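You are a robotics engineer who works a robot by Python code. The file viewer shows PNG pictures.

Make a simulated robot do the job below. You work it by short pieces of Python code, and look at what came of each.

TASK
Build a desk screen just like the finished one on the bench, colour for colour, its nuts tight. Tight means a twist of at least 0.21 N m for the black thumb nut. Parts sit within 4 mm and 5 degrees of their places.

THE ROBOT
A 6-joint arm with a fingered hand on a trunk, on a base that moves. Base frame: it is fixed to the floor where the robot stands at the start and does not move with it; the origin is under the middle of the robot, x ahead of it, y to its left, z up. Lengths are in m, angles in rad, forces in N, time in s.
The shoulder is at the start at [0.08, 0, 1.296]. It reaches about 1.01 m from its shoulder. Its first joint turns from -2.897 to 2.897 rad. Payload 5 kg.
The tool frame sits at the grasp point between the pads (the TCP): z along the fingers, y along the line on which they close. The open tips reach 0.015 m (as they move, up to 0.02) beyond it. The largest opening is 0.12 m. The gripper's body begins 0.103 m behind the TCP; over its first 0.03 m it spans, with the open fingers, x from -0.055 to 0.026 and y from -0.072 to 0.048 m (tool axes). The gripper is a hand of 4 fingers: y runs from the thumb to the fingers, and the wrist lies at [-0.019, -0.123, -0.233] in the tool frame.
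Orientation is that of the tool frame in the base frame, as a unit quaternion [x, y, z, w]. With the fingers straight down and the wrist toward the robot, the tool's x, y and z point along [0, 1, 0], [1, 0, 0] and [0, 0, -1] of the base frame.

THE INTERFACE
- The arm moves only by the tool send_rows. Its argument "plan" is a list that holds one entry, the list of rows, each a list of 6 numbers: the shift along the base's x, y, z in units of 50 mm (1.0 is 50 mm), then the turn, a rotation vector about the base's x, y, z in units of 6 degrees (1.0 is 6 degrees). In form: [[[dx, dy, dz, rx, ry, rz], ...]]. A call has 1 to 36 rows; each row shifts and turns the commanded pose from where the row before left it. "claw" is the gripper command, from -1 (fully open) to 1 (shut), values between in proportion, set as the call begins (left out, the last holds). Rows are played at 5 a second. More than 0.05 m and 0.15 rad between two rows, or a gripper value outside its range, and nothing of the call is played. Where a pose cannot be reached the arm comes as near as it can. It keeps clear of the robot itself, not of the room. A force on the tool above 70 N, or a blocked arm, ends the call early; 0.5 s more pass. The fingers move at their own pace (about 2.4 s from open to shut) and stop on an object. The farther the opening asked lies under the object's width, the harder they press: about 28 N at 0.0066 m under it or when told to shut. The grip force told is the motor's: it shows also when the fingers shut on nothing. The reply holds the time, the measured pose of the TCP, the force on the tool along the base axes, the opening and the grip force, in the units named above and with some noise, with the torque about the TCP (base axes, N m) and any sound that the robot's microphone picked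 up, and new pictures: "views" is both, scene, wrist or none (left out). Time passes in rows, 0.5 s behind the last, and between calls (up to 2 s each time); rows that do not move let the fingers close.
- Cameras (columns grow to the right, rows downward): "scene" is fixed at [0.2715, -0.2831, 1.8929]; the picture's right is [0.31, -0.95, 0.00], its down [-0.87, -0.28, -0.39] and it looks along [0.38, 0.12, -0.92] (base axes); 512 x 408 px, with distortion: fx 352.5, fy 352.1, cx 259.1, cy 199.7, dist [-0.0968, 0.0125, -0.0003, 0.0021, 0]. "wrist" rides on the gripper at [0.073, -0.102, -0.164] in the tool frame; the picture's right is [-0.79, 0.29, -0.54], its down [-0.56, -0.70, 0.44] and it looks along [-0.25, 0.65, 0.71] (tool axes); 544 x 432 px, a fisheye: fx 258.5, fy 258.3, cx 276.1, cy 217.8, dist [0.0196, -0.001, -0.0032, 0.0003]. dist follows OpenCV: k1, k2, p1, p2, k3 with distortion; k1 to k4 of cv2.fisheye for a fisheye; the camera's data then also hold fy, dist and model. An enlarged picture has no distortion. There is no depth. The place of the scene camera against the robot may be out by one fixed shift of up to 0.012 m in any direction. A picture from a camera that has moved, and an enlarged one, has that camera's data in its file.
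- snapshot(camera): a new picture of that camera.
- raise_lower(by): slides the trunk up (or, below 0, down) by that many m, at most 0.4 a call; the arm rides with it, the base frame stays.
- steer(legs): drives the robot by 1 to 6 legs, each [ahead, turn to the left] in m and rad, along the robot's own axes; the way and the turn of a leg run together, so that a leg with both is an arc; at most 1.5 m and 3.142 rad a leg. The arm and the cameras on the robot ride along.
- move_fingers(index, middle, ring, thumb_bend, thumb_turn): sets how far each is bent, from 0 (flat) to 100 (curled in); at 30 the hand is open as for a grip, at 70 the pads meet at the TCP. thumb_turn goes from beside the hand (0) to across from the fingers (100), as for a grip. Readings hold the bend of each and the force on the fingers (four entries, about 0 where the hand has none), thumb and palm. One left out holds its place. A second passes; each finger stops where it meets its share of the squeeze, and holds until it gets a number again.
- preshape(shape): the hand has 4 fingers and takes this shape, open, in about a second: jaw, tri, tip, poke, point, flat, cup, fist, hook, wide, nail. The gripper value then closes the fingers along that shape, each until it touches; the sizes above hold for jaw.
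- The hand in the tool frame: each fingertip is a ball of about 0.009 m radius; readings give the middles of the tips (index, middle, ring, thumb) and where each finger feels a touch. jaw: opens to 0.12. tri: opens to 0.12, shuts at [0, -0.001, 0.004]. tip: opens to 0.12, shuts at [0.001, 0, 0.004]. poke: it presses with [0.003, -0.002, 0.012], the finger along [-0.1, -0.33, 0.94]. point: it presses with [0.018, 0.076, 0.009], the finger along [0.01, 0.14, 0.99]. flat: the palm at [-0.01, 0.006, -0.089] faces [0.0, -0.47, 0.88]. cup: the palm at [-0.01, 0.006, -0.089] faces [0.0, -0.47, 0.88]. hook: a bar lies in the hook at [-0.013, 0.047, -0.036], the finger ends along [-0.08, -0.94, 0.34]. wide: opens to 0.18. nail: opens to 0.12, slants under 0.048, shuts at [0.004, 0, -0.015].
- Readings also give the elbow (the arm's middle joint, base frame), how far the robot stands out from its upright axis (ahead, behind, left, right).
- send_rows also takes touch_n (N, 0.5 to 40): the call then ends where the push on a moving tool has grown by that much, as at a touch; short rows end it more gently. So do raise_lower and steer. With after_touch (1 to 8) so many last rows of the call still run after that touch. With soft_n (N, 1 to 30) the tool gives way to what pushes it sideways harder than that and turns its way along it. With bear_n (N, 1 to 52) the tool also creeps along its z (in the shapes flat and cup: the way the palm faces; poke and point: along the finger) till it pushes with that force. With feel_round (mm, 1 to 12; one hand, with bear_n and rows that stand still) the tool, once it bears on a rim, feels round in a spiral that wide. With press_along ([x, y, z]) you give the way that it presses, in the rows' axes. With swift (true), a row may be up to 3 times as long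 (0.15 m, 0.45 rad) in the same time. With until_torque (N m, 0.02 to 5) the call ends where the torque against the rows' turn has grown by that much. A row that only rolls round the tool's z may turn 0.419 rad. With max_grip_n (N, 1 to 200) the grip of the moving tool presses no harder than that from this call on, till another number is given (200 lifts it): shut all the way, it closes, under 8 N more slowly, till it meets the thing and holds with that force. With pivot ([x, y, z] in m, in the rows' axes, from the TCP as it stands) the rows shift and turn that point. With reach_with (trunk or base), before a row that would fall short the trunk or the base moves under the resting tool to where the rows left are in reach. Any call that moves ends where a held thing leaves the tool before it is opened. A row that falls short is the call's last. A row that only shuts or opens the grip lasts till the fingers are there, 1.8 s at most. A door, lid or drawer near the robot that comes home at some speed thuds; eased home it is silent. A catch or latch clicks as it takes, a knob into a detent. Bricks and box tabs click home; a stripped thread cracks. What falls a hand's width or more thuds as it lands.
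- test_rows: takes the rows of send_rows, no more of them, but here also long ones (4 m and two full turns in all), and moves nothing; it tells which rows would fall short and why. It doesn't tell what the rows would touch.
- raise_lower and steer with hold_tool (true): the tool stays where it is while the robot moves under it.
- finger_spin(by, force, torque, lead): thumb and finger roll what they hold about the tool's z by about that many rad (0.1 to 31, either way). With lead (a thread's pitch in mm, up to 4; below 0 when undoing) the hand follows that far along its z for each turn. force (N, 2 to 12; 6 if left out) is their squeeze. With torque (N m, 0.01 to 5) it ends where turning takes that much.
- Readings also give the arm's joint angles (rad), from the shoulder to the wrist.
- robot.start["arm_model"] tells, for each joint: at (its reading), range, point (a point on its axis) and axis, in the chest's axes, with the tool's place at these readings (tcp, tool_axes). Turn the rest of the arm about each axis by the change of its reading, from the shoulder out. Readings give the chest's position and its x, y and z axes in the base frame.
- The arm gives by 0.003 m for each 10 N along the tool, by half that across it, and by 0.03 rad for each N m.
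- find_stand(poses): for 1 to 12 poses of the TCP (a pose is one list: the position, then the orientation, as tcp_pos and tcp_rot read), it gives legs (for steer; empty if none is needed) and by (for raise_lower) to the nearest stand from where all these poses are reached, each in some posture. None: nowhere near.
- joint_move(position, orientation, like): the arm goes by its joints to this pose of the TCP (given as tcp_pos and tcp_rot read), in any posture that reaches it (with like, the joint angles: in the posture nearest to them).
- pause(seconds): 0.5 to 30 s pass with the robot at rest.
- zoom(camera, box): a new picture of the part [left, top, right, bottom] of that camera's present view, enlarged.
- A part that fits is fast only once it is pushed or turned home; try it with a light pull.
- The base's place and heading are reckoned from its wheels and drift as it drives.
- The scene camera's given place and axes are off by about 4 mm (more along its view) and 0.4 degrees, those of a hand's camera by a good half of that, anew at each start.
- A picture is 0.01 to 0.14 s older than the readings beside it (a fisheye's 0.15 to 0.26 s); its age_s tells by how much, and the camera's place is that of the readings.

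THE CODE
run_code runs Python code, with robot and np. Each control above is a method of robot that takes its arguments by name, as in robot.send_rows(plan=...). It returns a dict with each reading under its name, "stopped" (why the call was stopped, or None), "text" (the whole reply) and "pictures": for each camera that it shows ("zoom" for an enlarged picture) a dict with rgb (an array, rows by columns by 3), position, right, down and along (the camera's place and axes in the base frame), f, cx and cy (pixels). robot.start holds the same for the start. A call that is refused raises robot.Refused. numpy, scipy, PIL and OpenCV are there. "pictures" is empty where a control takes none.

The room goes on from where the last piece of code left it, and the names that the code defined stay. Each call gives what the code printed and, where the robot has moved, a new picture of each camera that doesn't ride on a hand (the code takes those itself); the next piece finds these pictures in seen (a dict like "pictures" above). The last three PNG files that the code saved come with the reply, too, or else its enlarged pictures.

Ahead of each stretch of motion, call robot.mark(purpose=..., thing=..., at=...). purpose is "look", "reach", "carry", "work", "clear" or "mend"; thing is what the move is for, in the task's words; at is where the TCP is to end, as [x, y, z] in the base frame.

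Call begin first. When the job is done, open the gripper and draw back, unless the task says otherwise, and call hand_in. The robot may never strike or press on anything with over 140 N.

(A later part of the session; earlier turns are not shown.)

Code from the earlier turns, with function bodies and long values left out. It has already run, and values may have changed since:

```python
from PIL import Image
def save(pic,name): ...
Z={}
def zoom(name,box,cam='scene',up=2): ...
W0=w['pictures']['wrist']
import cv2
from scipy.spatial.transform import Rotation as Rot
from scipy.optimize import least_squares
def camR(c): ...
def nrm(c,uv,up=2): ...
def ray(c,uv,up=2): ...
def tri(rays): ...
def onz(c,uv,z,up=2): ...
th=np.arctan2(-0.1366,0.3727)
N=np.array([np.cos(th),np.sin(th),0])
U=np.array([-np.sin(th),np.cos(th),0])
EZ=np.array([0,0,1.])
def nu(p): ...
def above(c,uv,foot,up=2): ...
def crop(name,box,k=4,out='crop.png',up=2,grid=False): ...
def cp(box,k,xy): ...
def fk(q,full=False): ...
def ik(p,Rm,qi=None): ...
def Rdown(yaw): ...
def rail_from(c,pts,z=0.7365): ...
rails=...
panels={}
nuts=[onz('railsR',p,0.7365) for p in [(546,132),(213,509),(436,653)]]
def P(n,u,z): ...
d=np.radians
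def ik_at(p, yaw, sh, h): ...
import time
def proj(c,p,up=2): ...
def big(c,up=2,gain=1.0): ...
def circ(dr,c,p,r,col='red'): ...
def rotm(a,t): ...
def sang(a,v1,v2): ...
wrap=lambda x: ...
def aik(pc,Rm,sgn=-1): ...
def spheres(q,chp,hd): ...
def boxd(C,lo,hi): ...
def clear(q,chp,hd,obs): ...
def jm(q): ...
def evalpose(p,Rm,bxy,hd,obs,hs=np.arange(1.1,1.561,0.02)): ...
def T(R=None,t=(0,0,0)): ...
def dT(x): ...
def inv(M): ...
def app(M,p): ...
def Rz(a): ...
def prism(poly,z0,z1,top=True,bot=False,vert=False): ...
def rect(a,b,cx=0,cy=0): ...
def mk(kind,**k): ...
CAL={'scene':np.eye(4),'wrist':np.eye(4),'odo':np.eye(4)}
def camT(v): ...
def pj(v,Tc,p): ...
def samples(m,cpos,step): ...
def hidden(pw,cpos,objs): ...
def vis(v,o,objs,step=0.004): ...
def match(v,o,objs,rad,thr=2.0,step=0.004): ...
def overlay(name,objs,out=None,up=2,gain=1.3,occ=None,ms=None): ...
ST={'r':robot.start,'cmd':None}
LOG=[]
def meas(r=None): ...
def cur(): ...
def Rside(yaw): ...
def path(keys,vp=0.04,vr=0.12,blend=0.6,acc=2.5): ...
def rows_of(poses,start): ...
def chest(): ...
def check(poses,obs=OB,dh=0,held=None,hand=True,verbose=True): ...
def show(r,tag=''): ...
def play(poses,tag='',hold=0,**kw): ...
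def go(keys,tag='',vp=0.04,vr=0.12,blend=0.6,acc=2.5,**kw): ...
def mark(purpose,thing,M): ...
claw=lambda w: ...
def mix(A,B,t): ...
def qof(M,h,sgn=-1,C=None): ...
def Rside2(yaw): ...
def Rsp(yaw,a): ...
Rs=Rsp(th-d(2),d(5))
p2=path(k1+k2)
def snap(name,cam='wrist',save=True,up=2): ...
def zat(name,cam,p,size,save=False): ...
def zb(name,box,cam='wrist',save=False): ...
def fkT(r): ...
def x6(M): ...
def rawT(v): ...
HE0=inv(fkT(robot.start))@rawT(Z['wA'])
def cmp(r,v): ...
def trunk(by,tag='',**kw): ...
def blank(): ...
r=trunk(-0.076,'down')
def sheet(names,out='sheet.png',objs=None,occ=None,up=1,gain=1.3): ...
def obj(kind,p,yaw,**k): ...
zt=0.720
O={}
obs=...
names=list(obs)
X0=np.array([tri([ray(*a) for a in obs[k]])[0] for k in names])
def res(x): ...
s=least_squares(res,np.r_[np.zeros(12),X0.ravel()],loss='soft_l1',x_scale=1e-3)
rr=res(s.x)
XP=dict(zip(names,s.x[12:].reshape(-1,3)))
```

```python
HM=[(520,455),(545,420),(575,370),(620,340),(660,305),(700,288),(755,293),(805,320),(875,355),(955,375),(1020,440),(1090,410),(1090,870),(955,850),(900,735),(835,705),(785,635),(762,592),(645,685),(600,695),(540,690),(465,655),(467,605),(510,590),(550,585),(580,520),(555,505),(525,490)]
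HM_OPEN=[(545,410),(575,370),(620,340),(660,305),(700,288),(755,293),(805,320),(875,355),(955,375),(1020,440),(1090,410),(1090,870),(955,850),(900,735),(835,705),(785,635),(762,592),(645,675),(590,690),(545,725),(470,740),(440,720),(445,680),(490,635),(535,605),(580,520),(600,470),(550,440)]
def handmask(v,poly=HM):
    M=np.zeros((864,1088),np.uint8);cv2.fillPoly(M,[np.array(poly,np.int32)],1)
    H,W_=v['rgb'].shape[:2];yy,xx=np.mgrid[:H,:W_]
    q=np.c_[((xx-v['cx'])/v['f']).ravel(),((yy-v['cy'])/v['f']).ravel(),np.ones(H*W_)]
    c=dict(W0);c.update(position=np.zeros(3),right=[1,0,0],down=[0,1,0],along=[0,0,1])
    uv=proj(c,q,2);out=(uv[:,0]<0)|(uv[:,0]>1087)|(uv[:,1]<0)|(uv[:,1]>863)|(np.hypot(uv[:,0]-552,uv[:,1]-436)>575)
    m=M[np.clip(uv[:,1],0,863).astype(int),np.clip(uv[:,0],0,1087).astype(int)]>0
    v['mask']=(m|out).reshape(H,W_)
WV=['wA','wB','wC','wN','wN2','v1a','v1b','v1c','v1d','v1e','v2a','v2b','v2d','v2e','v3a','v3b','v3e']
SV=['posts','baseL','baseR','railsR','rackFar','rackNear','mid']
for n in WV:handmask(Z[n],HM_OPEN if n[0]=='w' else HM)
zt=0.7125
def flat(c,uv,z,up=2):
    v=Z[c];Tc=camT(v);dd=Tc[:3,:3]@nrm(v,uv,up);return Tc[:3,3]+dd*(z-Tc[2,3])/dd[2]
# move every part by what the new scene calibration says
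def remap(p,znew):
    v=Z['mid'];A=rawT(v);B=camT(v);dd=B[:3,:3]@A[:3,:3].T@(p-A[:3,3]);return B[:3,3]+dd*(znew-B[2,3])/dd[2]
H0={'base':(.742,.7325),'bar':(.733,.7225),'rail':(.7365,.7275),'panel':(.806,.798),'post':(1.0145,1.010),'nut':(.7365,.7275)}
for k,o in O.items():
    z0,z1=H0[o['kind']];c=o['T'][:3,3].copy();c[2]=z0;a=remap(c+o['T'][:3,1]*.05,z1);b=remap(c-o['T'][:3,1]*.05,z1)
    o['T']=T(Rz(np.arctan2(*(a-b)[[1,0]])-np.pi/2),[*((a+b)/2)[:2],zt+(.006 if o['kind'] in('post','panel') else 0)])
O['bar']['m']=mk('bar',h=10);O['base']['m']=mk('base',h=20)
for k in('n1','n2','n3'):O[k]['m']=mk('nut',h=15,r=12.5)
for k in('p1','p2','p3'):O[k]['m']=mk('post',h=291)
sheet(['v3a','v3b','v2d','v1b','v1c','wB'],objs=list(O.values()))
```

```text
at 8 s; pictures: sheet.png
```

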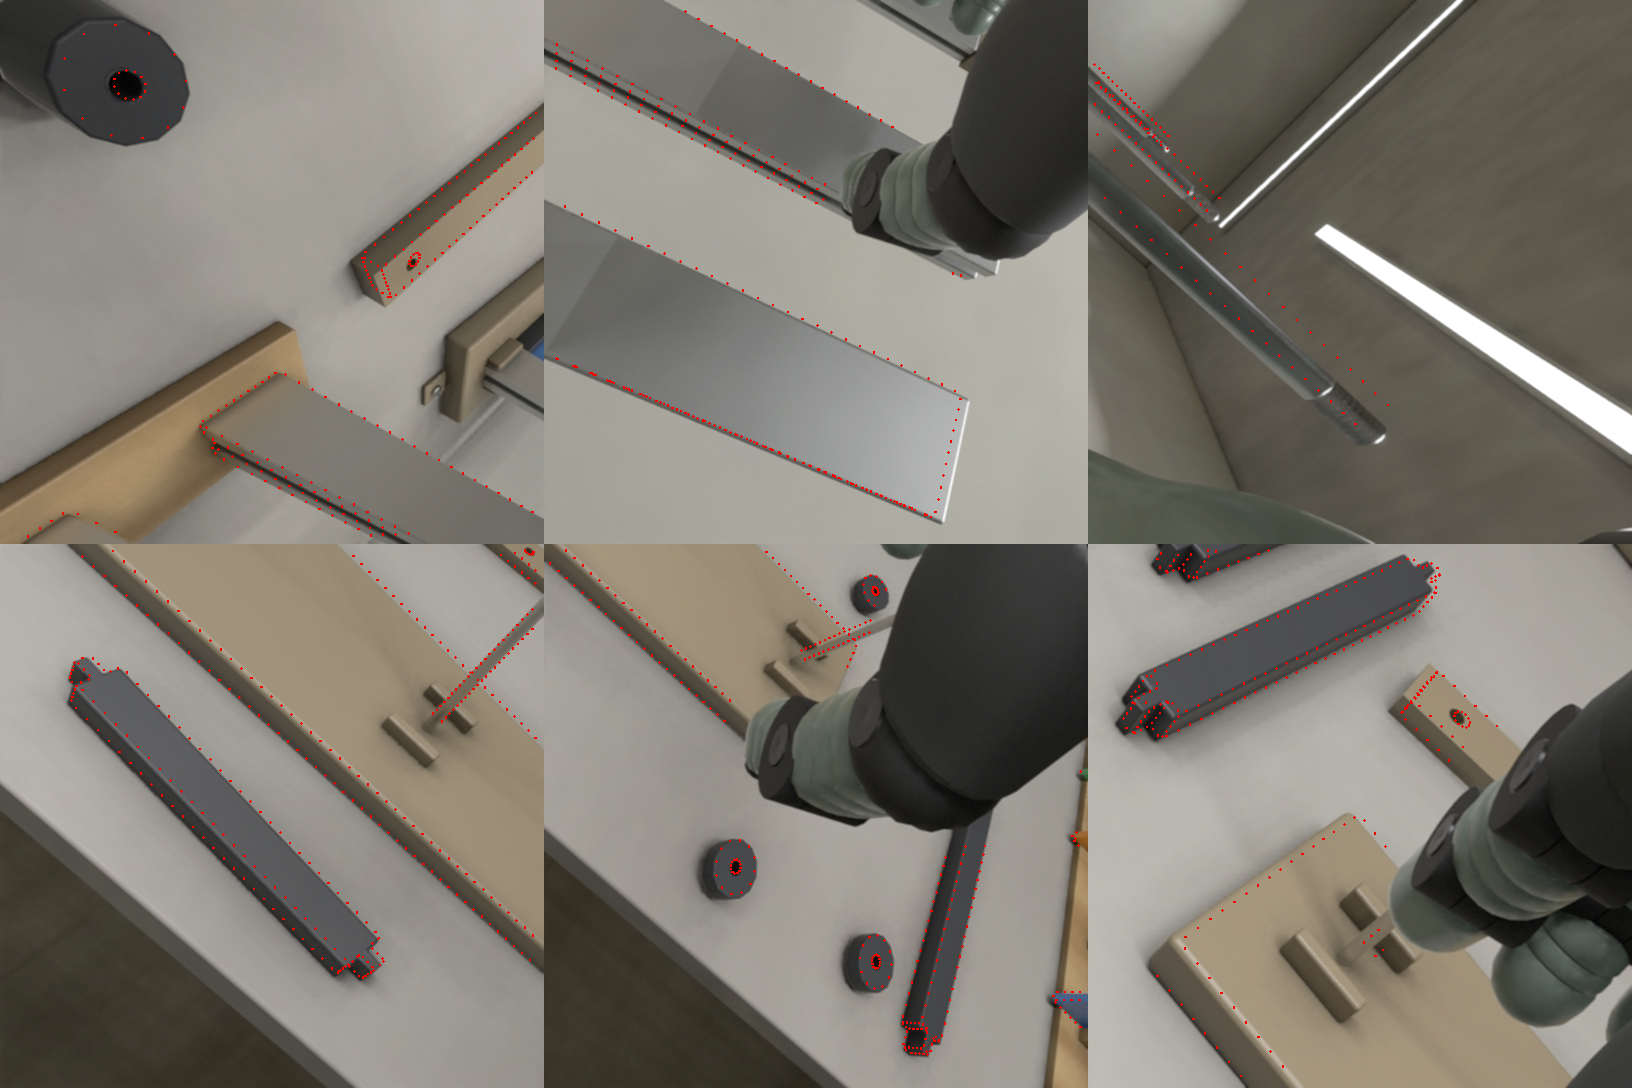

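```python
DIM={'rail':dict(w=9,l=81,tw=2.9,tl=91,h=16),'panel':dict(w=2.5,l=90.5,h=81),'post':dict(w=13,l=18,h=292),'bar':dict(w=12.5,l=223,h=10,r=3.6,p=202),
'base':dict(w=49,l=241,h=20,rh=324,r=3,p=202),'nut':dict(r=14.5,h=16,ri=3)}
_mk=mk
def mk2(kind,D=None):
    D=D or DIM[kind];m=_mk(kind,**D)
    if kind=='bar':m['C'][:,1]=np.array([-1,0,1])*D['p']/1000
    if kind=='base':m['rods'][:,1]=np.array([-1,0,1])*D['p']/1000
    if kind=='nut':m['C'][0,3]=D['ri']/1000
    return m
def samples(m,cpos,step,ref=None):
    ref=ref or m;Pn=[];Tn=[]
    for (a,b),(a0,b0) in zip(m['E'],ref['E']):
        L=np.linalg.norm(b0-a0);n=max(1,int(L/step))
        if L>0.05:n=max(6,int(n/2))
        t=((np.arange(n)+.5)/n)[:,None];Pn.append(a+(b-a)*t);Tn.append(np.tile((b-a)/L,(n,1)))
    a=np.arange(16)*np.pi/8
    for x,y,z,r in m['C']:
        Pn.append(np.c_[x+r*np.cos(a),y+r*np.sin(a),z+0*a]);Tn.append(np.c_[-np.sin(a),np.cos(a),0*a])
    for (x,y,z0,z1,r),rf in zip(m['rods'],ref['rods']):
        dd=np.array([x,y])-cpos[:2];dd/=np.linalg.norm(dd);s=np.array([-dd[1],dd[0]])
        z=np.arange(rf[2]+.012,rf[3]-.003,step*1.5)
        for g in(-1,1):Pn.append(np.c_[x+g*r*s[0]+0*z,y+g*r*s[1]+0*z,z]);Tn.append(np.tile([0,0,1.],(len(z),1)))
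    return np.vstack(Pn),np.vstack(Tn)
for o in O.values():o['m']=mk2(o['kind'])
def addjac(mt,step=0.004):
    o,v=mt['o'],mt['v'];cp_=app(inv(o['T']),camT(v)[:3,3]);allp,_=samples(o['m'],cp_,step)
    idx=[np.abs(allp-p).sum(1).argmin() for p in mt['pl']];J=[]
    for k in DIM[o['kind']]:
        D=dict(DIM[o['kind']]);D[k]+=1;J.append((samples(mk2(o['kind'],D),cp_,step,o['m'])[0]-allp)[idx]*1000)
    mt['J']=np.array(J)
FIX={};ZL={'table':0.7125,'post':0.7185,'panel':0.7185}
def BA(views,objs,rad,ptsw=1.0,usepts=True,sp=.0006,sr=.002):
    ms=[]
    for n in views:
        for k in objs:
            v=Z[n];o=O[k]
            mt=match(v,o,[O[j] for j in objs],rad*(0.7 if v['cam']=='scene' else 1))
            if mt and len(mt['pl'])>3:
                mt['k']=k;mt['n_']=n;addjac(mt)
                if o['kind']=='base':mt['w']=mt['w']*np.where(mt['pl'][:,2]>0.03,1,0.3)
                ms.append(mt)
    stops=sorted({Z[n]['stop'] for n in WV});ix={};i=12
    for s_ in stops:ix['s',s_]=i;i+=6;FIX.setdefault(s_,np.zeros(6))
    for k in objs:ix['o',k]=i;i+=3
    for k in DIM:ix['d',k]=i;i+=len(DIM[k])
    for k in ZL:ix['z',k]=i;i+=1
    ix['p']=i;i+=3*len(XP)
    x0=np.zeros(i);x0[:6]=x6(CAL['scene'])/1000;x0[6:12]=x6(CAL['wrist'])/1000
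    for s_ in stops:x0[ix['s',s_]:ix['s',s_]+6]=FIX[s_]
    x0[ix['p']:]=np.array(list(XP.values())).ravel()
    def oT(x,k):
        o=O[k];j=ix['o',k];zk=o['kind'] if o['kind'] in ZL else 'table'
        M=T(Rz(x[j+2])@o['T'][:3,:3],o['T'][:3,3]+[x[j],x[j+1],0]);M[2,3]=ZL[zk]+x[ix['z',zk]];return M
    def setc(x):
        CAL['scene']=dT(x[:6]);CAL['wrist']=dT(x[6:12]);F={s_:dT(x[ix['s',s_]:ix['s',s_]+6]) for s_ in stops}
        for n in WV:Z[n]['fix']=F[Z[n]['stop']]
    def f(x):
        setc(x);r=[];Tc={n:camT(n) for n in set(views)|{a[0] for v in obs.values() for a in v}};To={k:oT(x,k) for k in objs}
        for m in ms:
            j=ix['d',m['o']['kind']];pl=m['pl']+np.tensordot(x[j:j+len(m['J'])],m['J'],1)
            r.append(((pj(m['v'],Tc[m['n_']],app(To[m['k']],pl))-m['q'])*m['n']).sum(1)*m['w']/0.7)
        X=x[ix['p']:].reshape(-1,3)
        for k,p in zip(XP,X):
            for n,uv,up in obs[k]:r.append(ptsw*(pj(Z[n],Tc[n],p[None])[0]-((np.array(uv)+.5)/up-.5)))
        r=np.concatenate(r);r=np.sign(r)*np.sqrt(np.log1p(r*r))*0.5
        pr=[x[:3]/.008,x[3:6]/.007,x[6:9]/.0025,x[9:12]/.004]+[x[ix['s',s_]:ix['s',s_]+6]/np.array([sp]*3+[sr]*3) for s_ in stops]+[x[ix['d','rail']:ix['p']]/.01]
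        return np.concatenate([r]+pr)
    s=least_squares(f,x0,x_scale=1e-3,diff_step=None,max_nfev=15);x=s.x;setc(x)
    for k in objs:O[k]['T']=oT(x,k)
    for k in ZL:ZL[k]+=x[ix['z',k]]
    for k in DIM:
        for j,kk in enumerate(DIM[k]):DIM[k][kk]=round(DIM[k][kk]+1000*x[ix['d',k]+j],2)
    for o in O.values():o['m']=mk2(o['kind'])
    for s_ in stops:FIX[s_]=x[ix['s',s_]:ix['s',s_]+6]
    for k,p in zip(list(XP),x[ix['p']:].reshape(-1,3)):XP[k]=p
    print('n',len(s.fun),'cost',s.cost.round(1),'scene',(x[:6]*1000).round(1),'wrist',(x[6:12]*1000).round(1),ZL)
    return s
t0=time.time()
for rad in(8,5,3,2.5):s=BA(SV+WV,list(O),rad)
print(time.time()-t0);print({k:{a:float(b) for a,b in v.items()} for k,v in DIM.items()});print({k:(v*1000).round(1) for k,v in FIX.items()})
def yawof(M): return np.degrees(wrap(np.arctan2(M[1,0],M[0,0])-th))
for k,o in O.items():print(k,nu(o['T'][:3,3]),yawof(o['T']).round(2))
for k in('tR','tM','tL','fR','fM','fL'):print(k,nu(XP[k]))
sheet(['v3a','v3b','v2d','v1b','v1c','wB'],objs=list(O.values()))
```

```text
n 8965 cost 787.0 scene [ 5.1  5.1 -2.8  2.   0.3  0.4] wrist [ 0.  -1.1 -0.9  0.6 -3.3 -0.1] {'table': np.float64(0.7161047793074704), 'post': np.float64(0.7237746878064542), 'panel': np.float64(0.7232819033684226)}
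n 8580 cost 472.3 scene [ 5.1  5.5 -2.7  2.2  0.4  0.8] wrist [ 0.4 -1.  -1.1  0.4 -3.4  0.2] {'table': np.float64(0.7165392157646385), 'post': np.float64(0.7242104137371214), 'panel': np.float64(0.7239032086112305)}
n 8463 cost 332.4 scene [ 5.1  5.6 -2.5  2.3  0.3  0.9] wrist [ 0.4 -1.1 -1.1  0.3 -3.4  0.2] {'table': np.float64(0.7166500864239119), 'post': np.float64(0.7242598777680705), 'panel': np.float64(0.7242366898930175)}
n 8370 cost 291.9 scene [ 5.1  5.7 -2.5  2.4  0.3  0.9] wrist [ 0.4 -1.1 -1.1  0.2 -3.4  0.2] {'table': np.float64(0.7166046523952216), 'post': np.float64(0.7242242772196499), 'panel': np.float64(0.7241881389305793)}
55.106860637664795
{'rail': {'w': 9.6, 'l': 80.82, 'tw': 2.68, 'tl': 89.93, 'h': 14.8}, 'panel': {'w': 2.38, 'l': 90.12, 'h': 79.22}, 'post': {'w': 12.47, 'l': 17.92, 'h': 289.23}, 'bar': {'w': 13.05, 'l': 222.77, 'h': 11.58, 'r': 3.26, 'p': 200.7}, 'base': {'w': 49.74, 'l': 240.26, 'h': 18.7, 'rh': 324.0, 'r': 2.92, 'p': 200.67}, 'nut': {'r': 17.32, 'h': 15.92, 'ri': 3.23}}
{0: array([-0. ,  0.4,  0.4, -1. ,  1.9,  0.7]), 1: array([ 0.3, -0.4, -0.6,  0.8, -2.7,  1.1]), 2: array([ 0.3,  0.2, -0.9,  0.9, -2. , -2.3]), 3: array([-0.5, -0.3,  1.1, -0.7,  2. ,  0.5])}
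base [0.6588 0.2428 0.7166] -0.19
bar [0.8383 0.2931 0.7166] 11.26
L1 [0.7614 0.6508 0.7166] -92.66
L2 [0.821  0.5981 0.7166] -91.92
L3 [0.7562 0.5511 0.7166] -91.95
F [0.5565 0.2646 0.7166] 174.01
R1 [ 0.7546 -0.0762  0.7166] -92.05
R2 [ 0.621  -0.1472  0.7166] -92.25
w1 [ 0.9133 -0.3597  0.7242] -2.11
b1 [ 0.853  -0.3579  0.7242] -2.06
g [ 0.7928 -0.3557  0.7242] -2.04
o [ 0.7326 -0.3536  0.7242] -2.02
b2 [ 0.6122 -0.3491  0.7242] -2.04
w2 [ 0.552  -0.3469  0.7242] -2.07
p1 [0.9062 0.0018 0.7242] -1.58
p2 [ 0.903  -0.0786  0.7242] -2.61
p3 [ 0.9001 -0.159   0.7242] -2.33
n1 [0.761  0.0047 0.7166] -35.6
n2 [0.5422 0.0161 0.7166] -177.23
n3 [ 0.5518 -0.0915  0.7166] 49.61
tR [0.6585 0.0424 1.0571]
tM [0.6587 0.2427 1.0576]
tL [0.6593 0.4433 1.0588]
fR [0.6587 0.042  0.7374]
fM [0.6606 0.2438 0.7397]
fL [0.6595 0.4433 0.7377]
at 8 s; pictures: sheet.png
```

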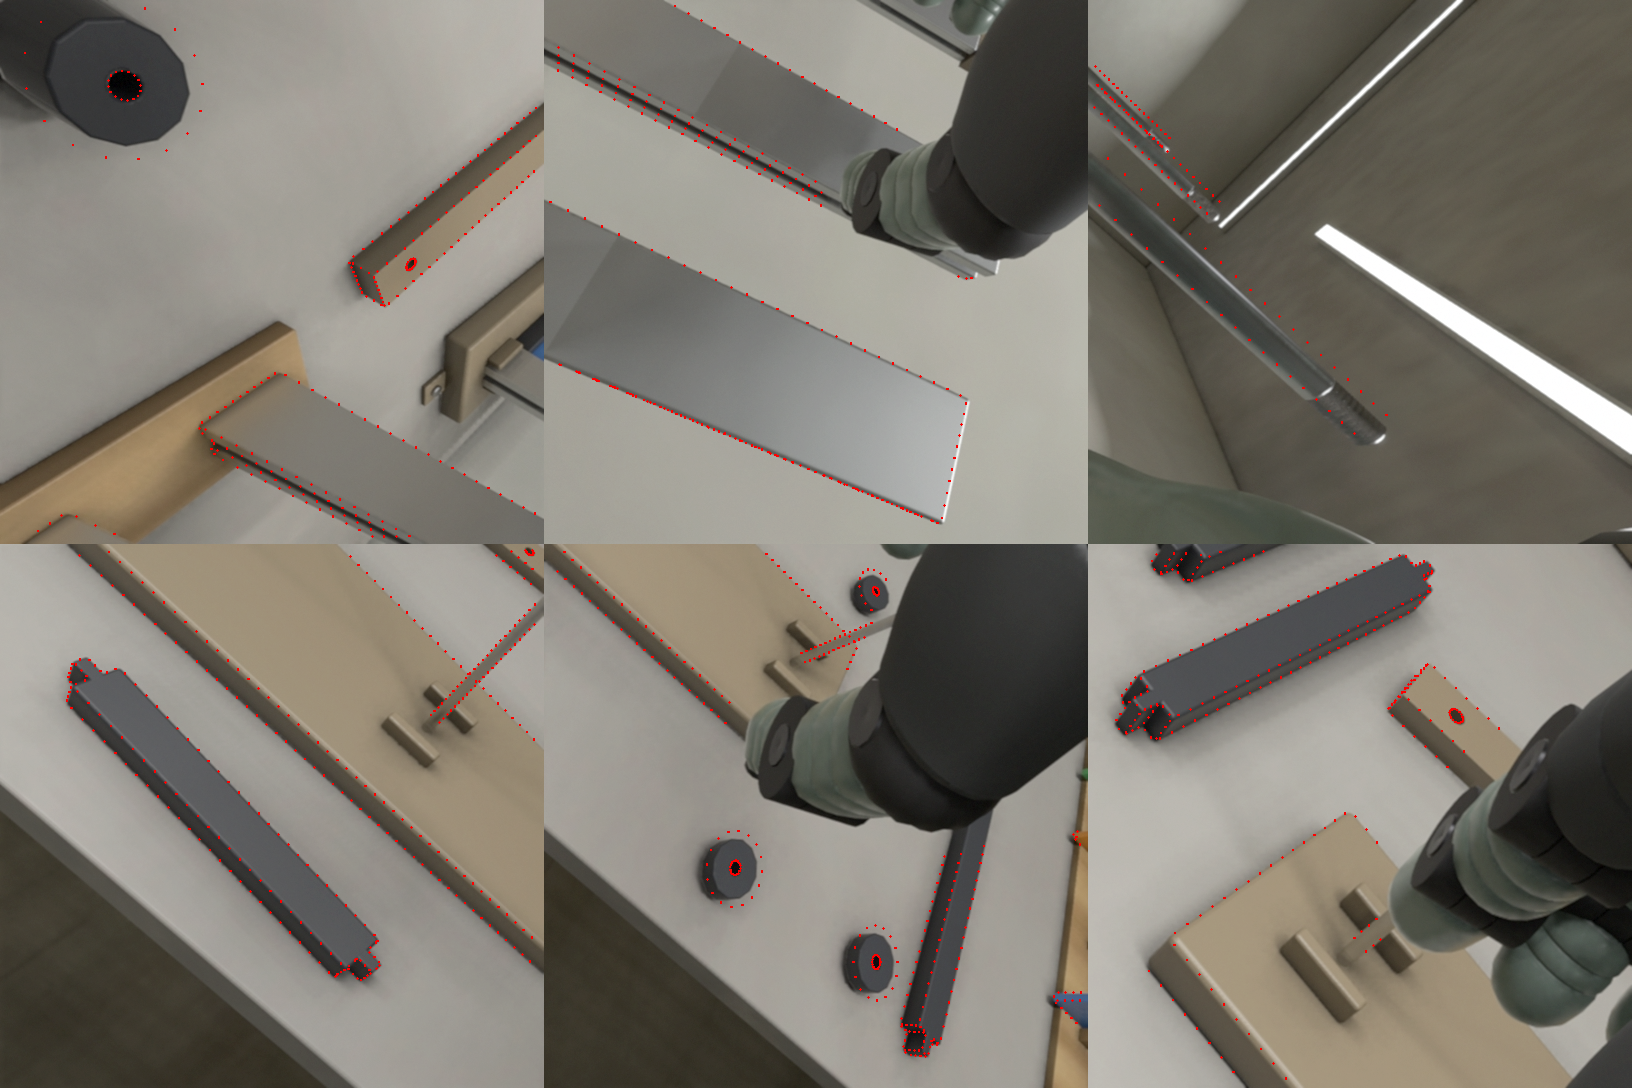

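```python
DIM['nut']['r']=13.5
for o in O.values():o['m']=mk2(o['kind'])
BIAS=P(0,-.001,.0013)
def postgrip(k):
    p=O[k]['T'][:3,3];return T(Rs,np.array([p[0],p[1],0.93])-Rs[:,2]*np.array([1,1,0])*0.003-BIAS)
G=postgrip('p1')
mark('reach','first post',G)
r=go([T(Rs,G[:3,3]-N*0.04),G],'in',vp=0.025)
ST['wv']=snap('v4',save=False)
zb('v4a',[30,130,170,270]);zb('v4b',[140,180,330,370])
for n in('v4a','v4b'):handmask(Z[n])
sheet(['v4a','v4b'],objs=list(O.values()))
```

```text
in t9.9 nuz [0.9038 0.0029 0.9291]  err mm [0.6 0.  0.4] mrad [-8. -1.  2.] F [-0.   0.4 -0.5] M [ 0.01  0.01 -0.03] w 0.0576 g 0.1 h 1.2201 stop: None
at 10 s; pictures: scene, sheet.png
```

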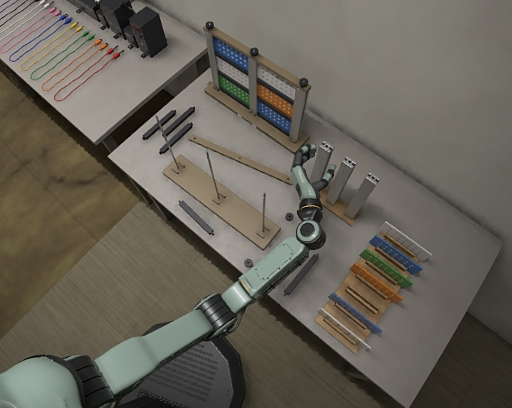

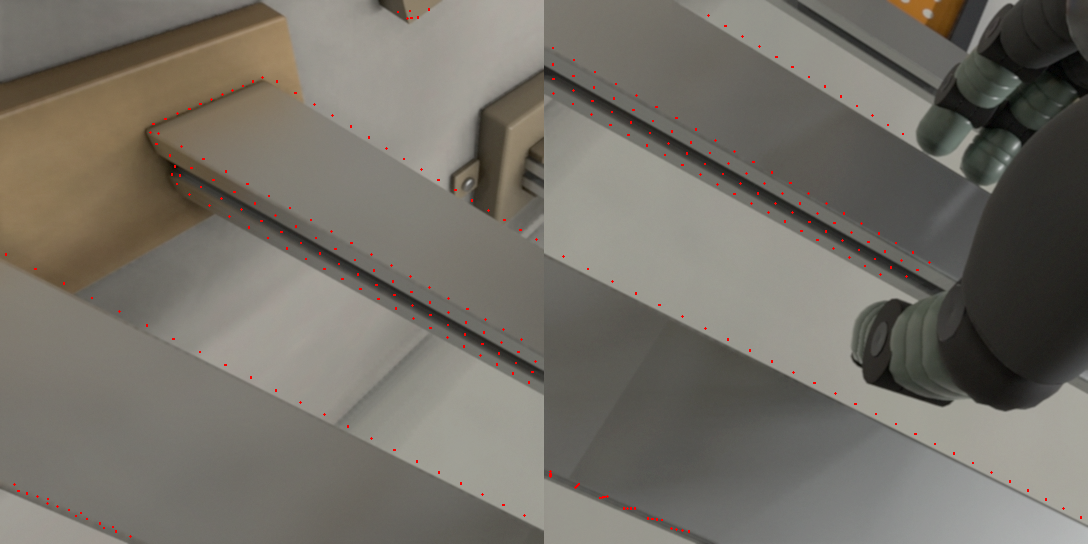

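```python
def still(n=1,tag='',**kw):
    r=robot.send_rows(plan=[[[0.]*6]*n],**kw);ST['r']=r;LOG.append(r)
    if r['stopped']:ST['cmd']=None
    show(r,tag);return r
def fing(r=None):
    r=r or ST['r'];print('   ff',r['finger forces'],'bend',r['bend'],'tips',(np.array(r['fingertips'])*1000).round(1).tolist(),[l for l in r['text'].split('\n') if 'touch' in l or 'feel' in l])
r=still(1,'grip',claw=1.0);fing()
ST['wv']=snap('v5',save=False)
zb('v5a',[30,130,170,270]);zb('v5b',[140,180,330,370])
for n in('v5a','v5b'):handmask(Z[n])
zat('s5','scene',O['p1']['T'][:3,3]+[0,0,.17],90)
sheet(['v5a','v5b','s5'],objs=list(O.values()))
```

```text
grip t11.6 nuz [0.9038 0.0029 0.9289]  err mm [0.6 0.  0.2] mrad [-8. -1.  2.] F [-0.5  0.5  1.1] M [-0.05  0.03  0.05] w 0.0308 g 28.1 h 1.2201 stop: None
   ff [3.4, 2.1, 0.9, 0.0, 6.4, 0.0] bend [61.0, 61.0, 62.0, 58.0, 100.0] tips [[7.9, 22.0, 5.1], [-13.7, 21.4, 5.4], [-36.2, 22.2, -0.3], [0.2, -30.0, 4.0]] ['touch: [[0.0085, 0.0152, 0.0048], [-0.0138, 0.0144, 0.0048], [-0.0357, 0.0136, 0.0009], [0.0005, -0.0215, 0.004]]']
at 12 s; pictures: scene, sheet.png
```

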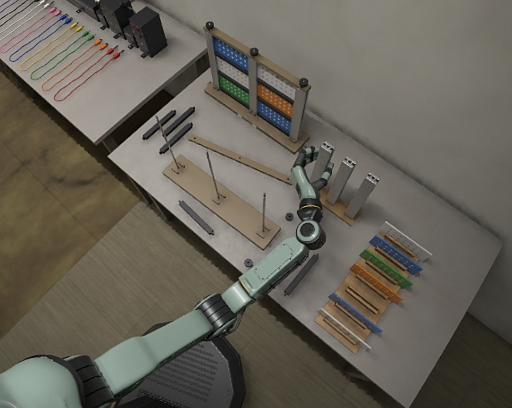

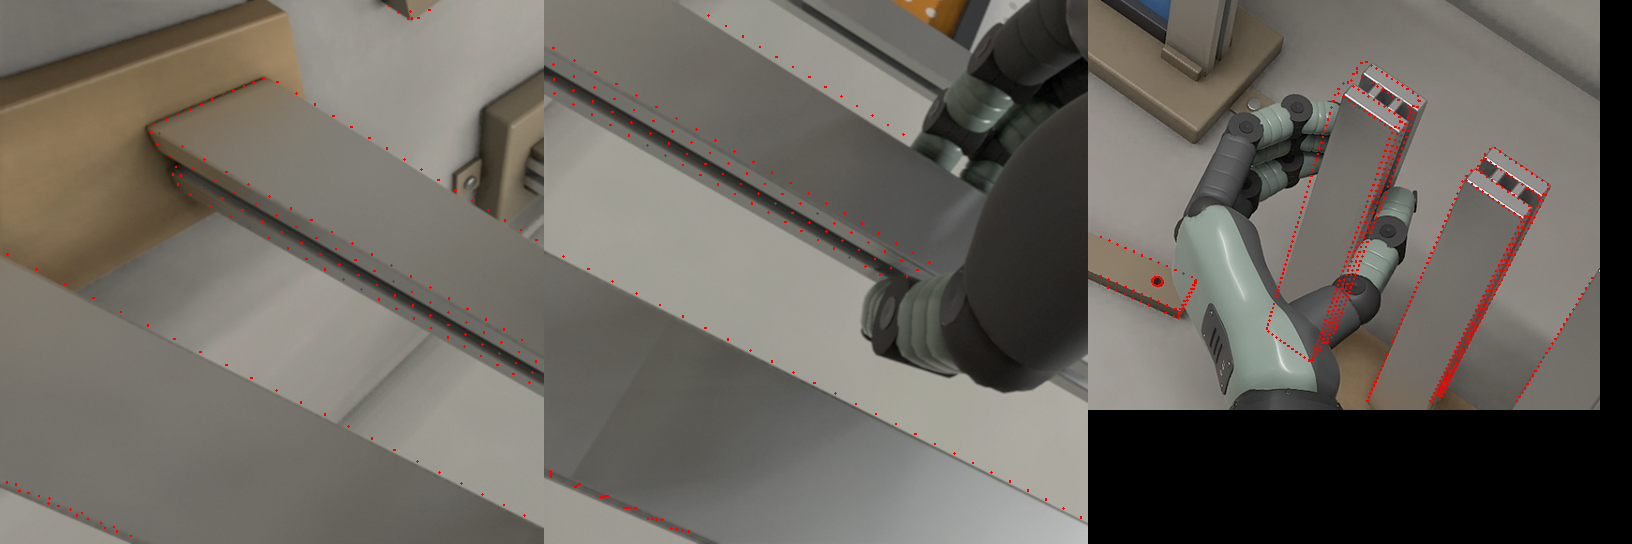

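```python
ROD={k:app(O['base']['T'],[0,y*0.2005,0]) for k,y in(('R',-1),('M',0),('L',1))}
mark('carry','first post',np.r_[ROD['L'][:2],0.942])
r=trunk(0.03,'lift');fing()
ST['wv']=snap('v6',save=False)
zb('v6a',[30,130,170,270]);zb('v6b',[140,180,330,370])
sheet(['v6a','v6b'])
```

```text
lift t12.6 nuz [0.9038 0.0035 0.9582]  err mm [ 0.6  0.6 -0.5] mrad [-5.  4.  0.] F [-0.7 -0.1 -1.1] M [-0.2   0.01  0.01] w 0.0262 g 27.8 h 1.246 stop: None
   ff [14.6, 8.6, 3.6, 0.1, 27.8, 0.0] bend [62.0, 62.0, 62.0, 58.0, 100.0] tips [[7.2, 21.3, 4.9], [-13.7, 21.4, 5.4], [-36.2, 22.2, -0.3], [-0.1, -26.4, 3.9]] ['touch: [[0.0067, 0.0152, 0.0053], [-0.0134, 0.0151, 0.0047], [-0.0357, 0.015, 0.0009], [-0.0004, -0.0207, 0.0037]]']
at 13 s; pictures: scene, sheet.png
```

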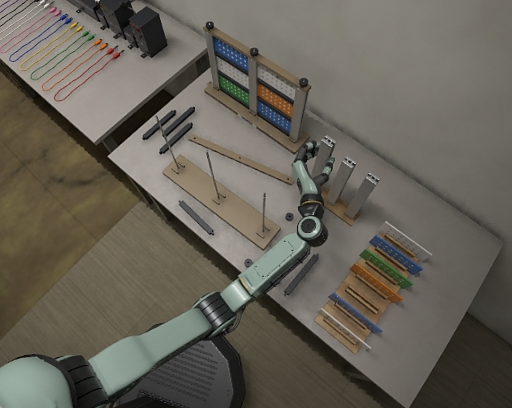

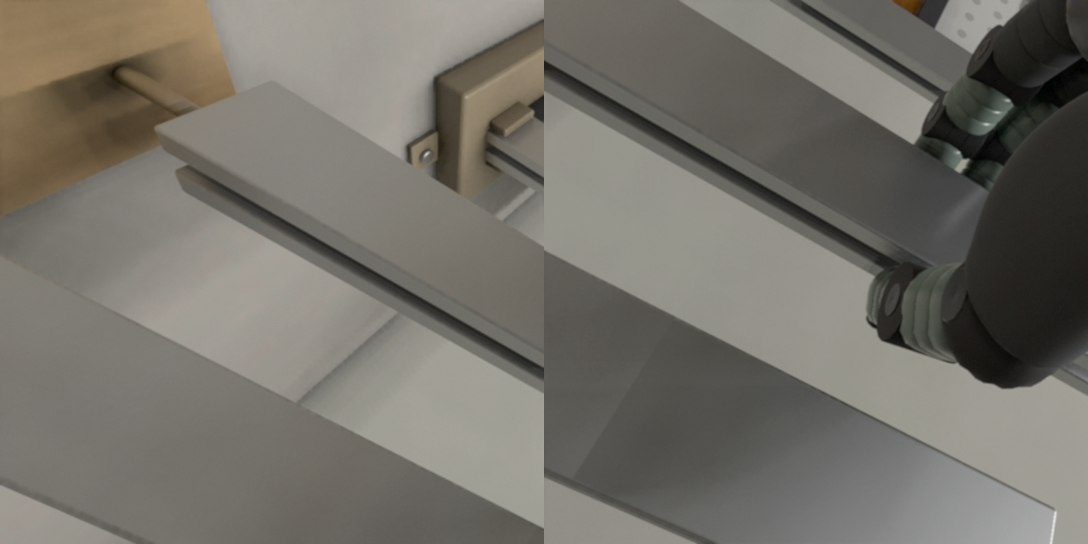

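```python
r=trunk(0.305,'up');fing()
Rp=Rsp(th,d(5))
A=T(Rp,np.r_[ROD['L'][:2],1.277]+U*0.003-N*0.003)
pp=path([cur(),T(Rp,A[:3,3]+N*.06-U*.07+EZ*.01),A]);Q=check(pp)
r=play(pp,'over L');fing()
ST['wv']=snap('v7')
```

```text
up t16.9 nuz [0.9051 0.0035 1.2629]  err mm [ 1.9  0.6 -0.8] mrad [ 2.  4. -1.] F [-0.2  0.9 -2.3] M [0.01 0.01 0.01] w 0.0262 g 28.0 h 1.5523 stop: None
   ff [15.2, 8.8, 4.9, 0.1, 28.8, 0.0] bend [62.0, 62.0, 63.0, 58.0, 100.0] tips [[6.9, 21.8, 4.9], [-14.9, 20.4, 4.4], [-35.8, 20.7, 0.5], [-0.1, -26.4, 3.9]] ['touch: [[0.0069, 0.0158, 0.0044], [-0.0137, 0.0154, 0.0045], [-0.0365, 0.0138, 0.0004], [-0.0002, -0.021, 0.0045]]']
15 rows; clear {} max dq [0.09 0.06 0.   0.1  0.14 0.03 0.12] q6 -0.9 -0.62 end q [-0.35  0.28  0.    1.85 -0.1  -0.62 -1.44]
over L t20.2 nuz [0.6575 0.4462 1.2769]  err mm [ 1.  -0.1 -0.1] mrad [-6.  2. -3.] F [ 0.4 -0.7 -1.9] M [ 0.   -0.01 -0.01] w 0.0262 g 27.9 h 1.5524 stop: None
   ff [14.8, 8.6, 4.8, 0.0, 28.3, 0.0] bend [62.0, 62.0, 63.0, 58.0, 100.0] tips [[6.9, 21.3, 5.2], [-14.9, 20.4, 4.4], [-35.8, 20.7, 0.5], [-0.2, -26.7, 3.3]] ['touch: [[0.007, 0.0165, 0.0062], [-0.0144, 0.0148, 0.0041], [-0.0358, 0.0149, 0.0009], [-0.0008, -0.0204, 0.0053]]']
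at 20 s; pictures: scene, v7.png
```

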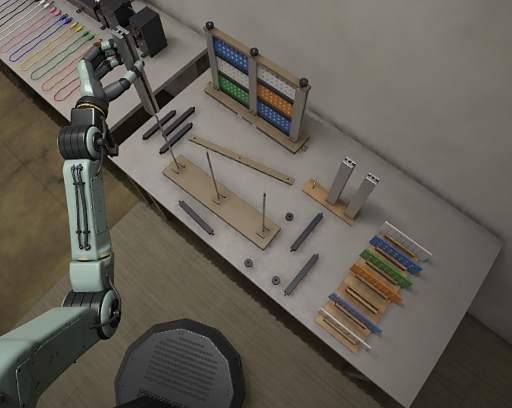

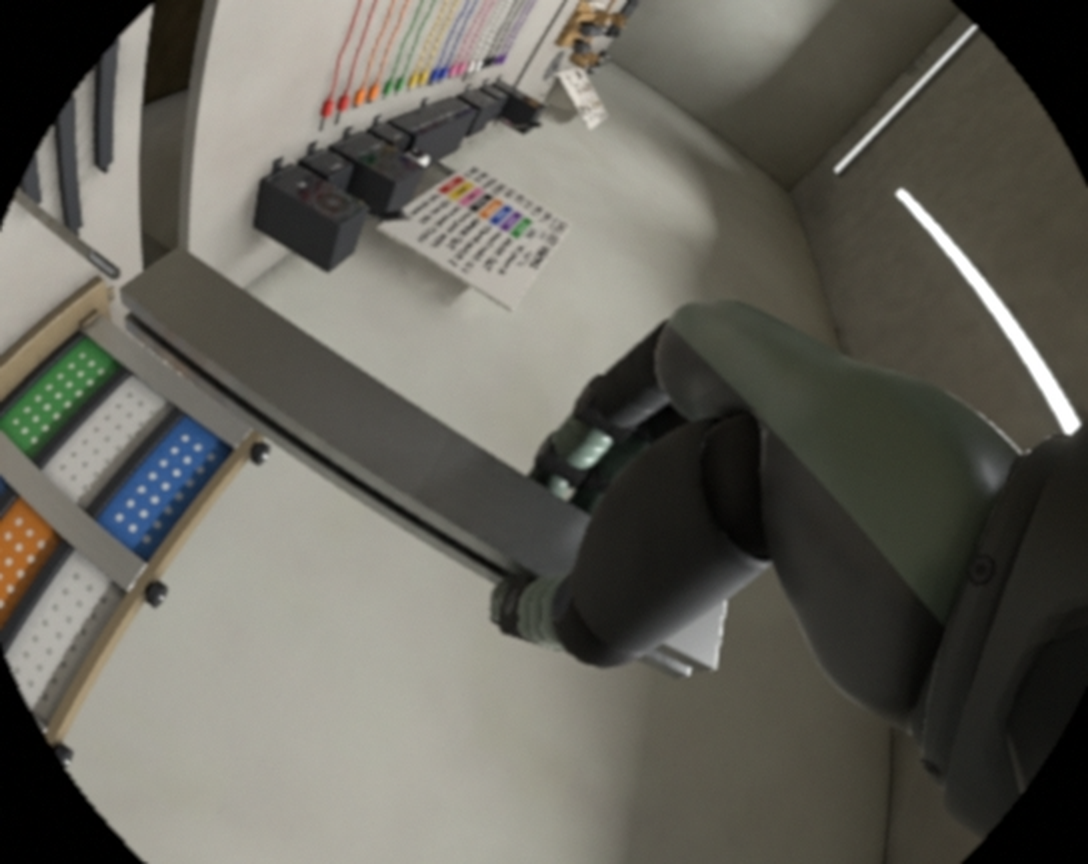

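```python
def fit(views,free,fixed=(),rads=(8,5,3,2.5),sp=.0008,sr=.003,prior=(.005,.03),planar=(),occ=(),verbose=True,scene_w=1.0):
    """free: names with 6 free numbers; planar: names with 3; the wrist views share one pose correction"""
    allk=list(free)+list(planar)+list(fixed);T0={k:O[k]['T'].copy() for k in list(free)+list(planar)}
    wv=[n for n in views if Z[n]['cam']=='wrist'];x=np.zeros(6+6*len(free)+3*len(planar))
    def setx(x):
        F=dT(x[:6])
        for n in wv:Z[n]['fix']=F
        for i,k in enumerate(free):
            y=x[6+6*i:12+6*i];c=O[k].get('c',np.zeros(3));O[k]['T']=T0[k]@T(None,c)@dT(y)@T(None,-c)
        for i,k in enumerate(planar):
            y=x[6+6*len(free)+3*i:][:3];O[k]['T']=T0[k]@dT(np.array([y[0],y[1],0,0,0,y[2]]))
    setx(x);sig=np.r_[[sp]*3,[sr]*3,([prior[0]]*3+[prior[1]]*3)*len(free),[prior[0],prior[0],prior[1]]*len(planar)]
    for rad in rads:
        ms=[]
        for n in views:
            for k in allk:
                mt=match(Z[n],O[k],[O[j] for j in allk+list(occ)],rad*(0.7 if Z[n]['cam']=='scene' else 1))
                if mt and len(mt['pl'])>2:
                    mt['n_']=n;mt['k']=k
                    if O[k]['kind']=='base':mt['w']=mt['w']*np.where(mt['pl'][:,2]>0.03,1,0.3)
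                    if Z[n]['cam']=='scene':mt['w']=mt['w']*scene_w
                    ms.append(mt)
        def raw(x):
            setx(x);Tc={n:camT(n) for n in views}
            return [((pj(m['v'],Tc[m['n_']],app(m['o']['T'],m['pl']))-m['q'])*m['n']).sum(1) for m in ms]
        def f(x):
            r=np.concatenate([a*m['w']/max(0.7,rad/5) for a,m in zip(raw(x),ms)]);return np.r_[np.sign(r)*np.sqrt(np.log1p(r*r))*0.6,x/sig]
        s=least_squares(f,x,x_scale=1e-3,max_nfev=20);x=s.x
    rr=raw(x);sd=np.sqrt(np.diag(np.linalg.inv(s.jac.T@s.jac)))
    if verbose:
        print('  fix',(x[:6]*1000).round(1),'d',(x[6:]*1000).round(1),'sd',(sd[6:]*1000).round(1))
        print('  ',' '.join('%s/%s:%d/%d' %(m['n_'],m['k'],(np.abs(a)<1).sum(),m['tot']) for a,m in zip(rr,ms) if m['k'] in T0 or m['tot']>30))
    return x
def tilt(M): return np.degrees(nu(M[:3,2])[:2]).round(2)
def wz(name,p,size,poly=HM):
    v=zat(name,'wrist',p,size);handmask(v,poly);return v
Mh=cur();O['p1']['T']=T(Rz(th),Mh[:3,3]+N*.003-U*.002-EZ*.205);O['p1']['c']=np.array([0,0,.1])
tipL=np.r_[ROD['L'][:2],1.058]
wz('a',tipL,100);wz('b',tipL+EZ*.14,190);zat('c','scene',tipL,86);zat('d','scene',tipL+EZ*.22,86)
fit(['a','b','c','d'],['p1'],['base','L1','L2','L3'],rads=(12,8,5,3,2.5))
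print(nu(O['p1']['T'][:3,3]-tipL)*1000,tilt(O['p1']['T']),yawof(O['p1']['T']))
sheet(['a','b','c','d'],objs=[O[k] for k in('p1','base','L1','L2','L3')])
```

```text
fix [ 0.9  0.1 -1.5 -2.4  3.6 -3.7] d [ -1.2   2.1   5.5  31.8 -11.2 -16.1] sd [0.2 0.3 0.4 1.3 0.7 3. ]
   a/p1:42/47 a/L1:50/53 a/L2:51/58 b/p1:80/106 c/p1:93/99 c/base:59/61 c/L1:89/99 c/L2:87/99 c/L3:67/69 d/p1:135/164
[-0.0343  6.24   19.6027] [-0.65 -1.82] -0.9319418560377267
at 20 s; pictures: sheet.png
```

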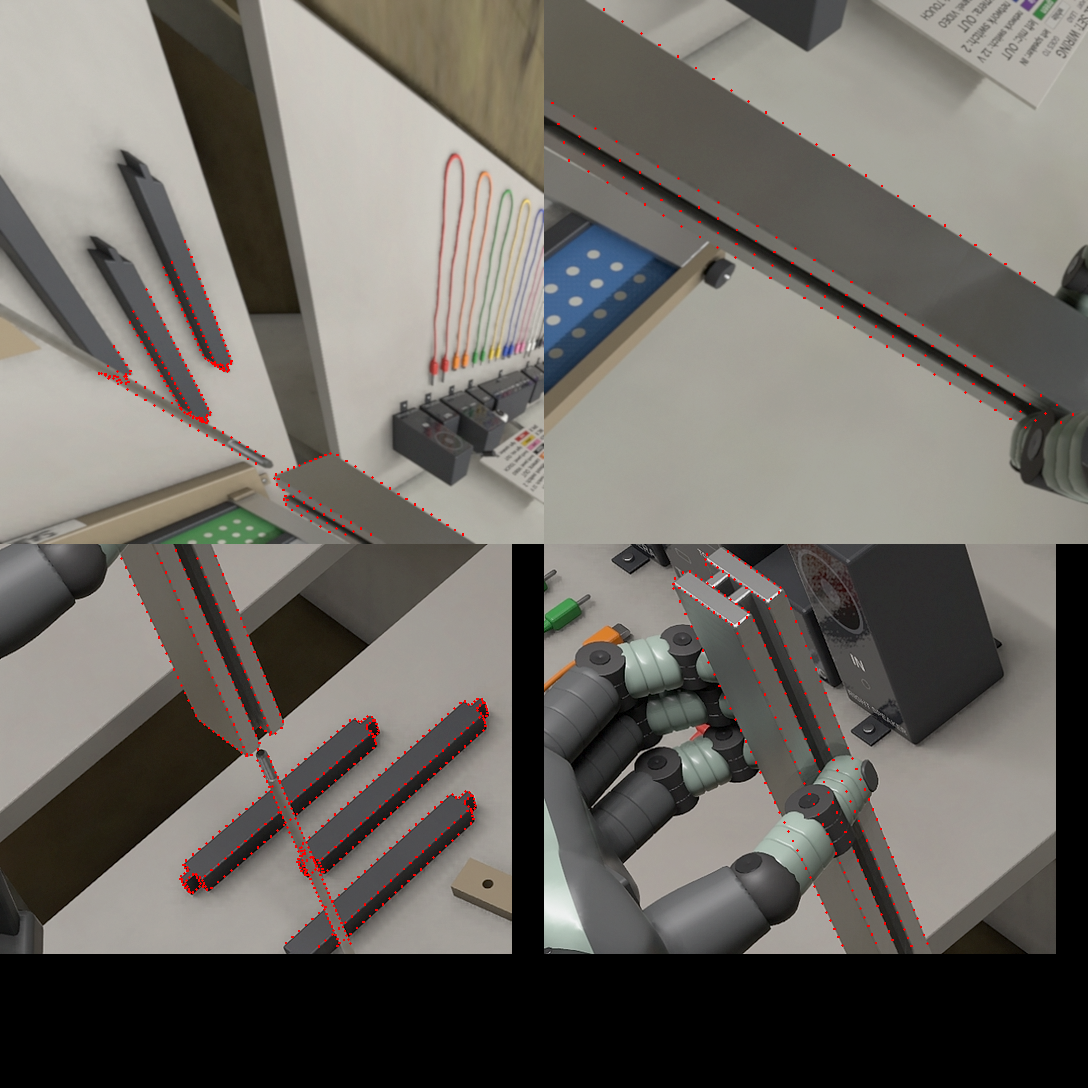

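```python
wz('a2',tipL+EZ*.012,50)
Pk=O['p1']['T'].copy()
fit(['a','a2','b','c','d'],['p1'],['base','L1','L2','L3'],rads=(8,5,3,2.5))
print(nu(O['p1']['T'][:3,3]-tipL)*1000,tilt(O['p1']['T']),yawof(O['p1']['T']))
rel=inv(camT('a'))@O['p1']['T'];print('rel now',x6(rel))
O['tmp']=obj('post',P(.9062,.0018,.7242),th-d(1.6));O['tmp']['m']=mk2('post');O['tmp']['c']=np.array([0,0,.1])
fit(['v5a','v5b','s5'],['tmp'],['p2','p3','bar'],rads=(8,5,3,2.5))
print(nu(O['tmp']['T'][:3,3]),tilt(O['tmp']['T']),'rel then',x6(inv(camT('v5a'))@O['tmp']['T']))
print('tool',x6(inv(meas())@O['p1']['T']),x6(inv(meas(LOG[4]))@O['tmp']['T']))
overlay('a2',[O[k] for k in('p1','base')],'sheet.png');
```

```text
fix [ 0.8  0.3 -1.4 -2.4  3.4 -3.4] d [-0.1 -0.2  0.3  0.6 -0.3 -0.6] sd [0.1 0.2 0.3 1.1 0.6 2.5]
   a/p1:37/47 a/L1:50/53 a/L2:51/58 a2/p1:30/33 b/p1:80/105 c/p1:94/99 c/base:59/61 c/L1:89/99 c/L2:87/99 c/L3:67/69 d/p1:135/164
[-0.1001  6.1186 19.8666] [-0.67 -1.85] -0.9643063148456217
rel now [-169.5  -63.2  170.4 1549.3 1206.8 2289.8]
  fix [-0.2 -0.3  1.1 -0.7  0.7  0.2] d [ 1.  -0.9 -0.8 12.9  2.8 -4.6] sd [0.5 0.2 0.6 0.9 1.6 4.1]
   v5a/tmp:70/85 v5b/tmp:70/72 v5b/p2:25/34 s5/tmp:119/235 s5/p2:168/206 s5/bar:43/57
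[0.9069 0.0022 0.7234] [ 0.14 -0.74] rel then [-173.3  -62.6  166.7 1546.8 1177.4 2318.4]
tool [  198.      4.4    19.7    40.8 -1671.3    21.3] [  204.5     1.     20.8    15.7 -1654.2    17.7]
at 20 s; pictures: sheet.png
```

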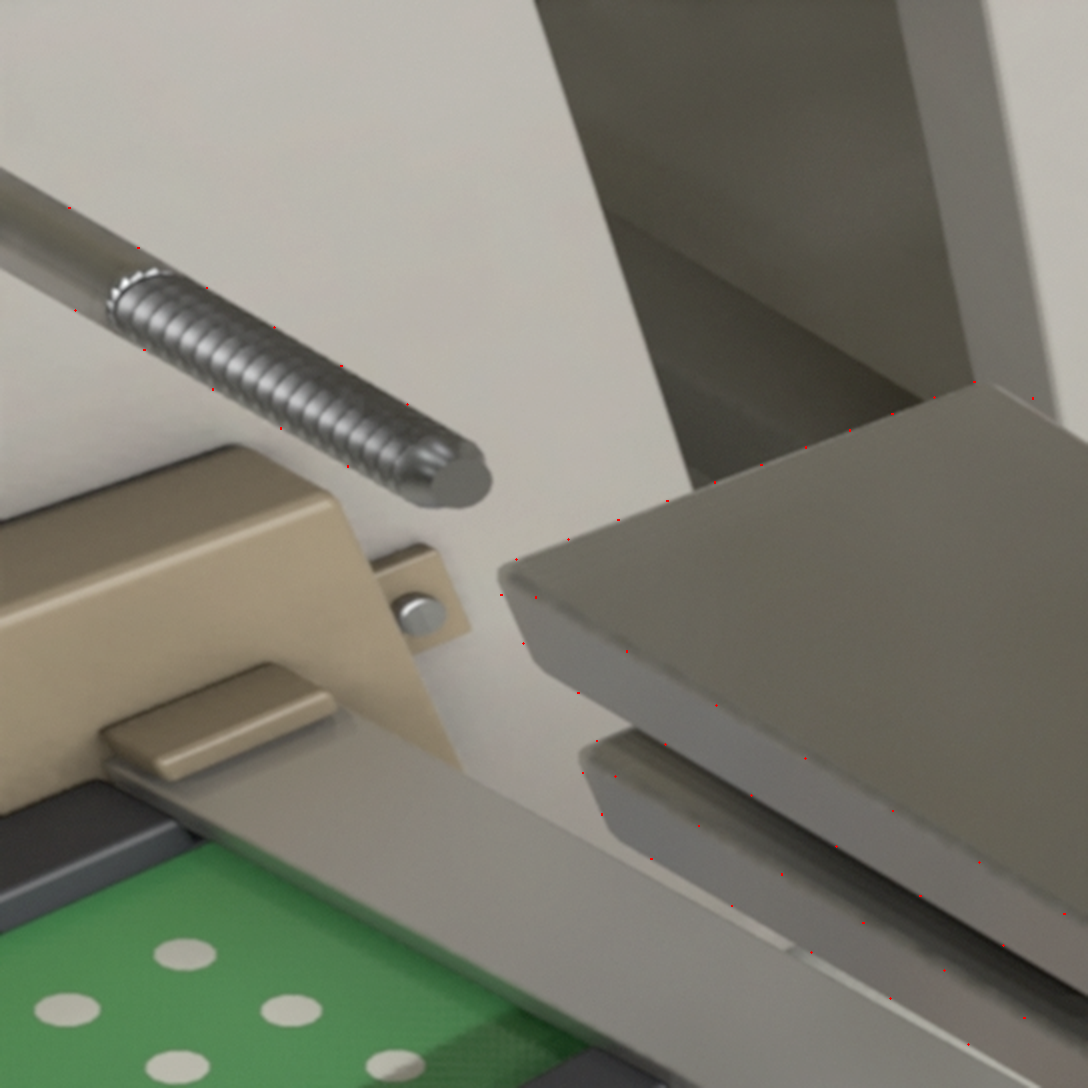

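```python
def rayc(n,uv,up=2):
    Tc=camT(n);return Tc[:3,3],Tc[:3,:3]@nrm(Z[n],uv,up)
p,e=tri([rayc('a2',(461,480)),rayc('c',(262,209),1)]);print(nu(p),e,nu(tipL))
crop('c',[440,340,600,500],k=5,out='c1.png')
Hs=np.array([1,1,0])
print(nu(O['p1']['T'][:3,3]-p)*1000)
```

```text
[0.6602 0.4437 1.0577] [np.float64(0.6), np.float64(0.6)] [0.6595 0.4433 1.058 ]
[-0.7709  5.7231 20.2011]
at 20 s; pictures: c1.png
```

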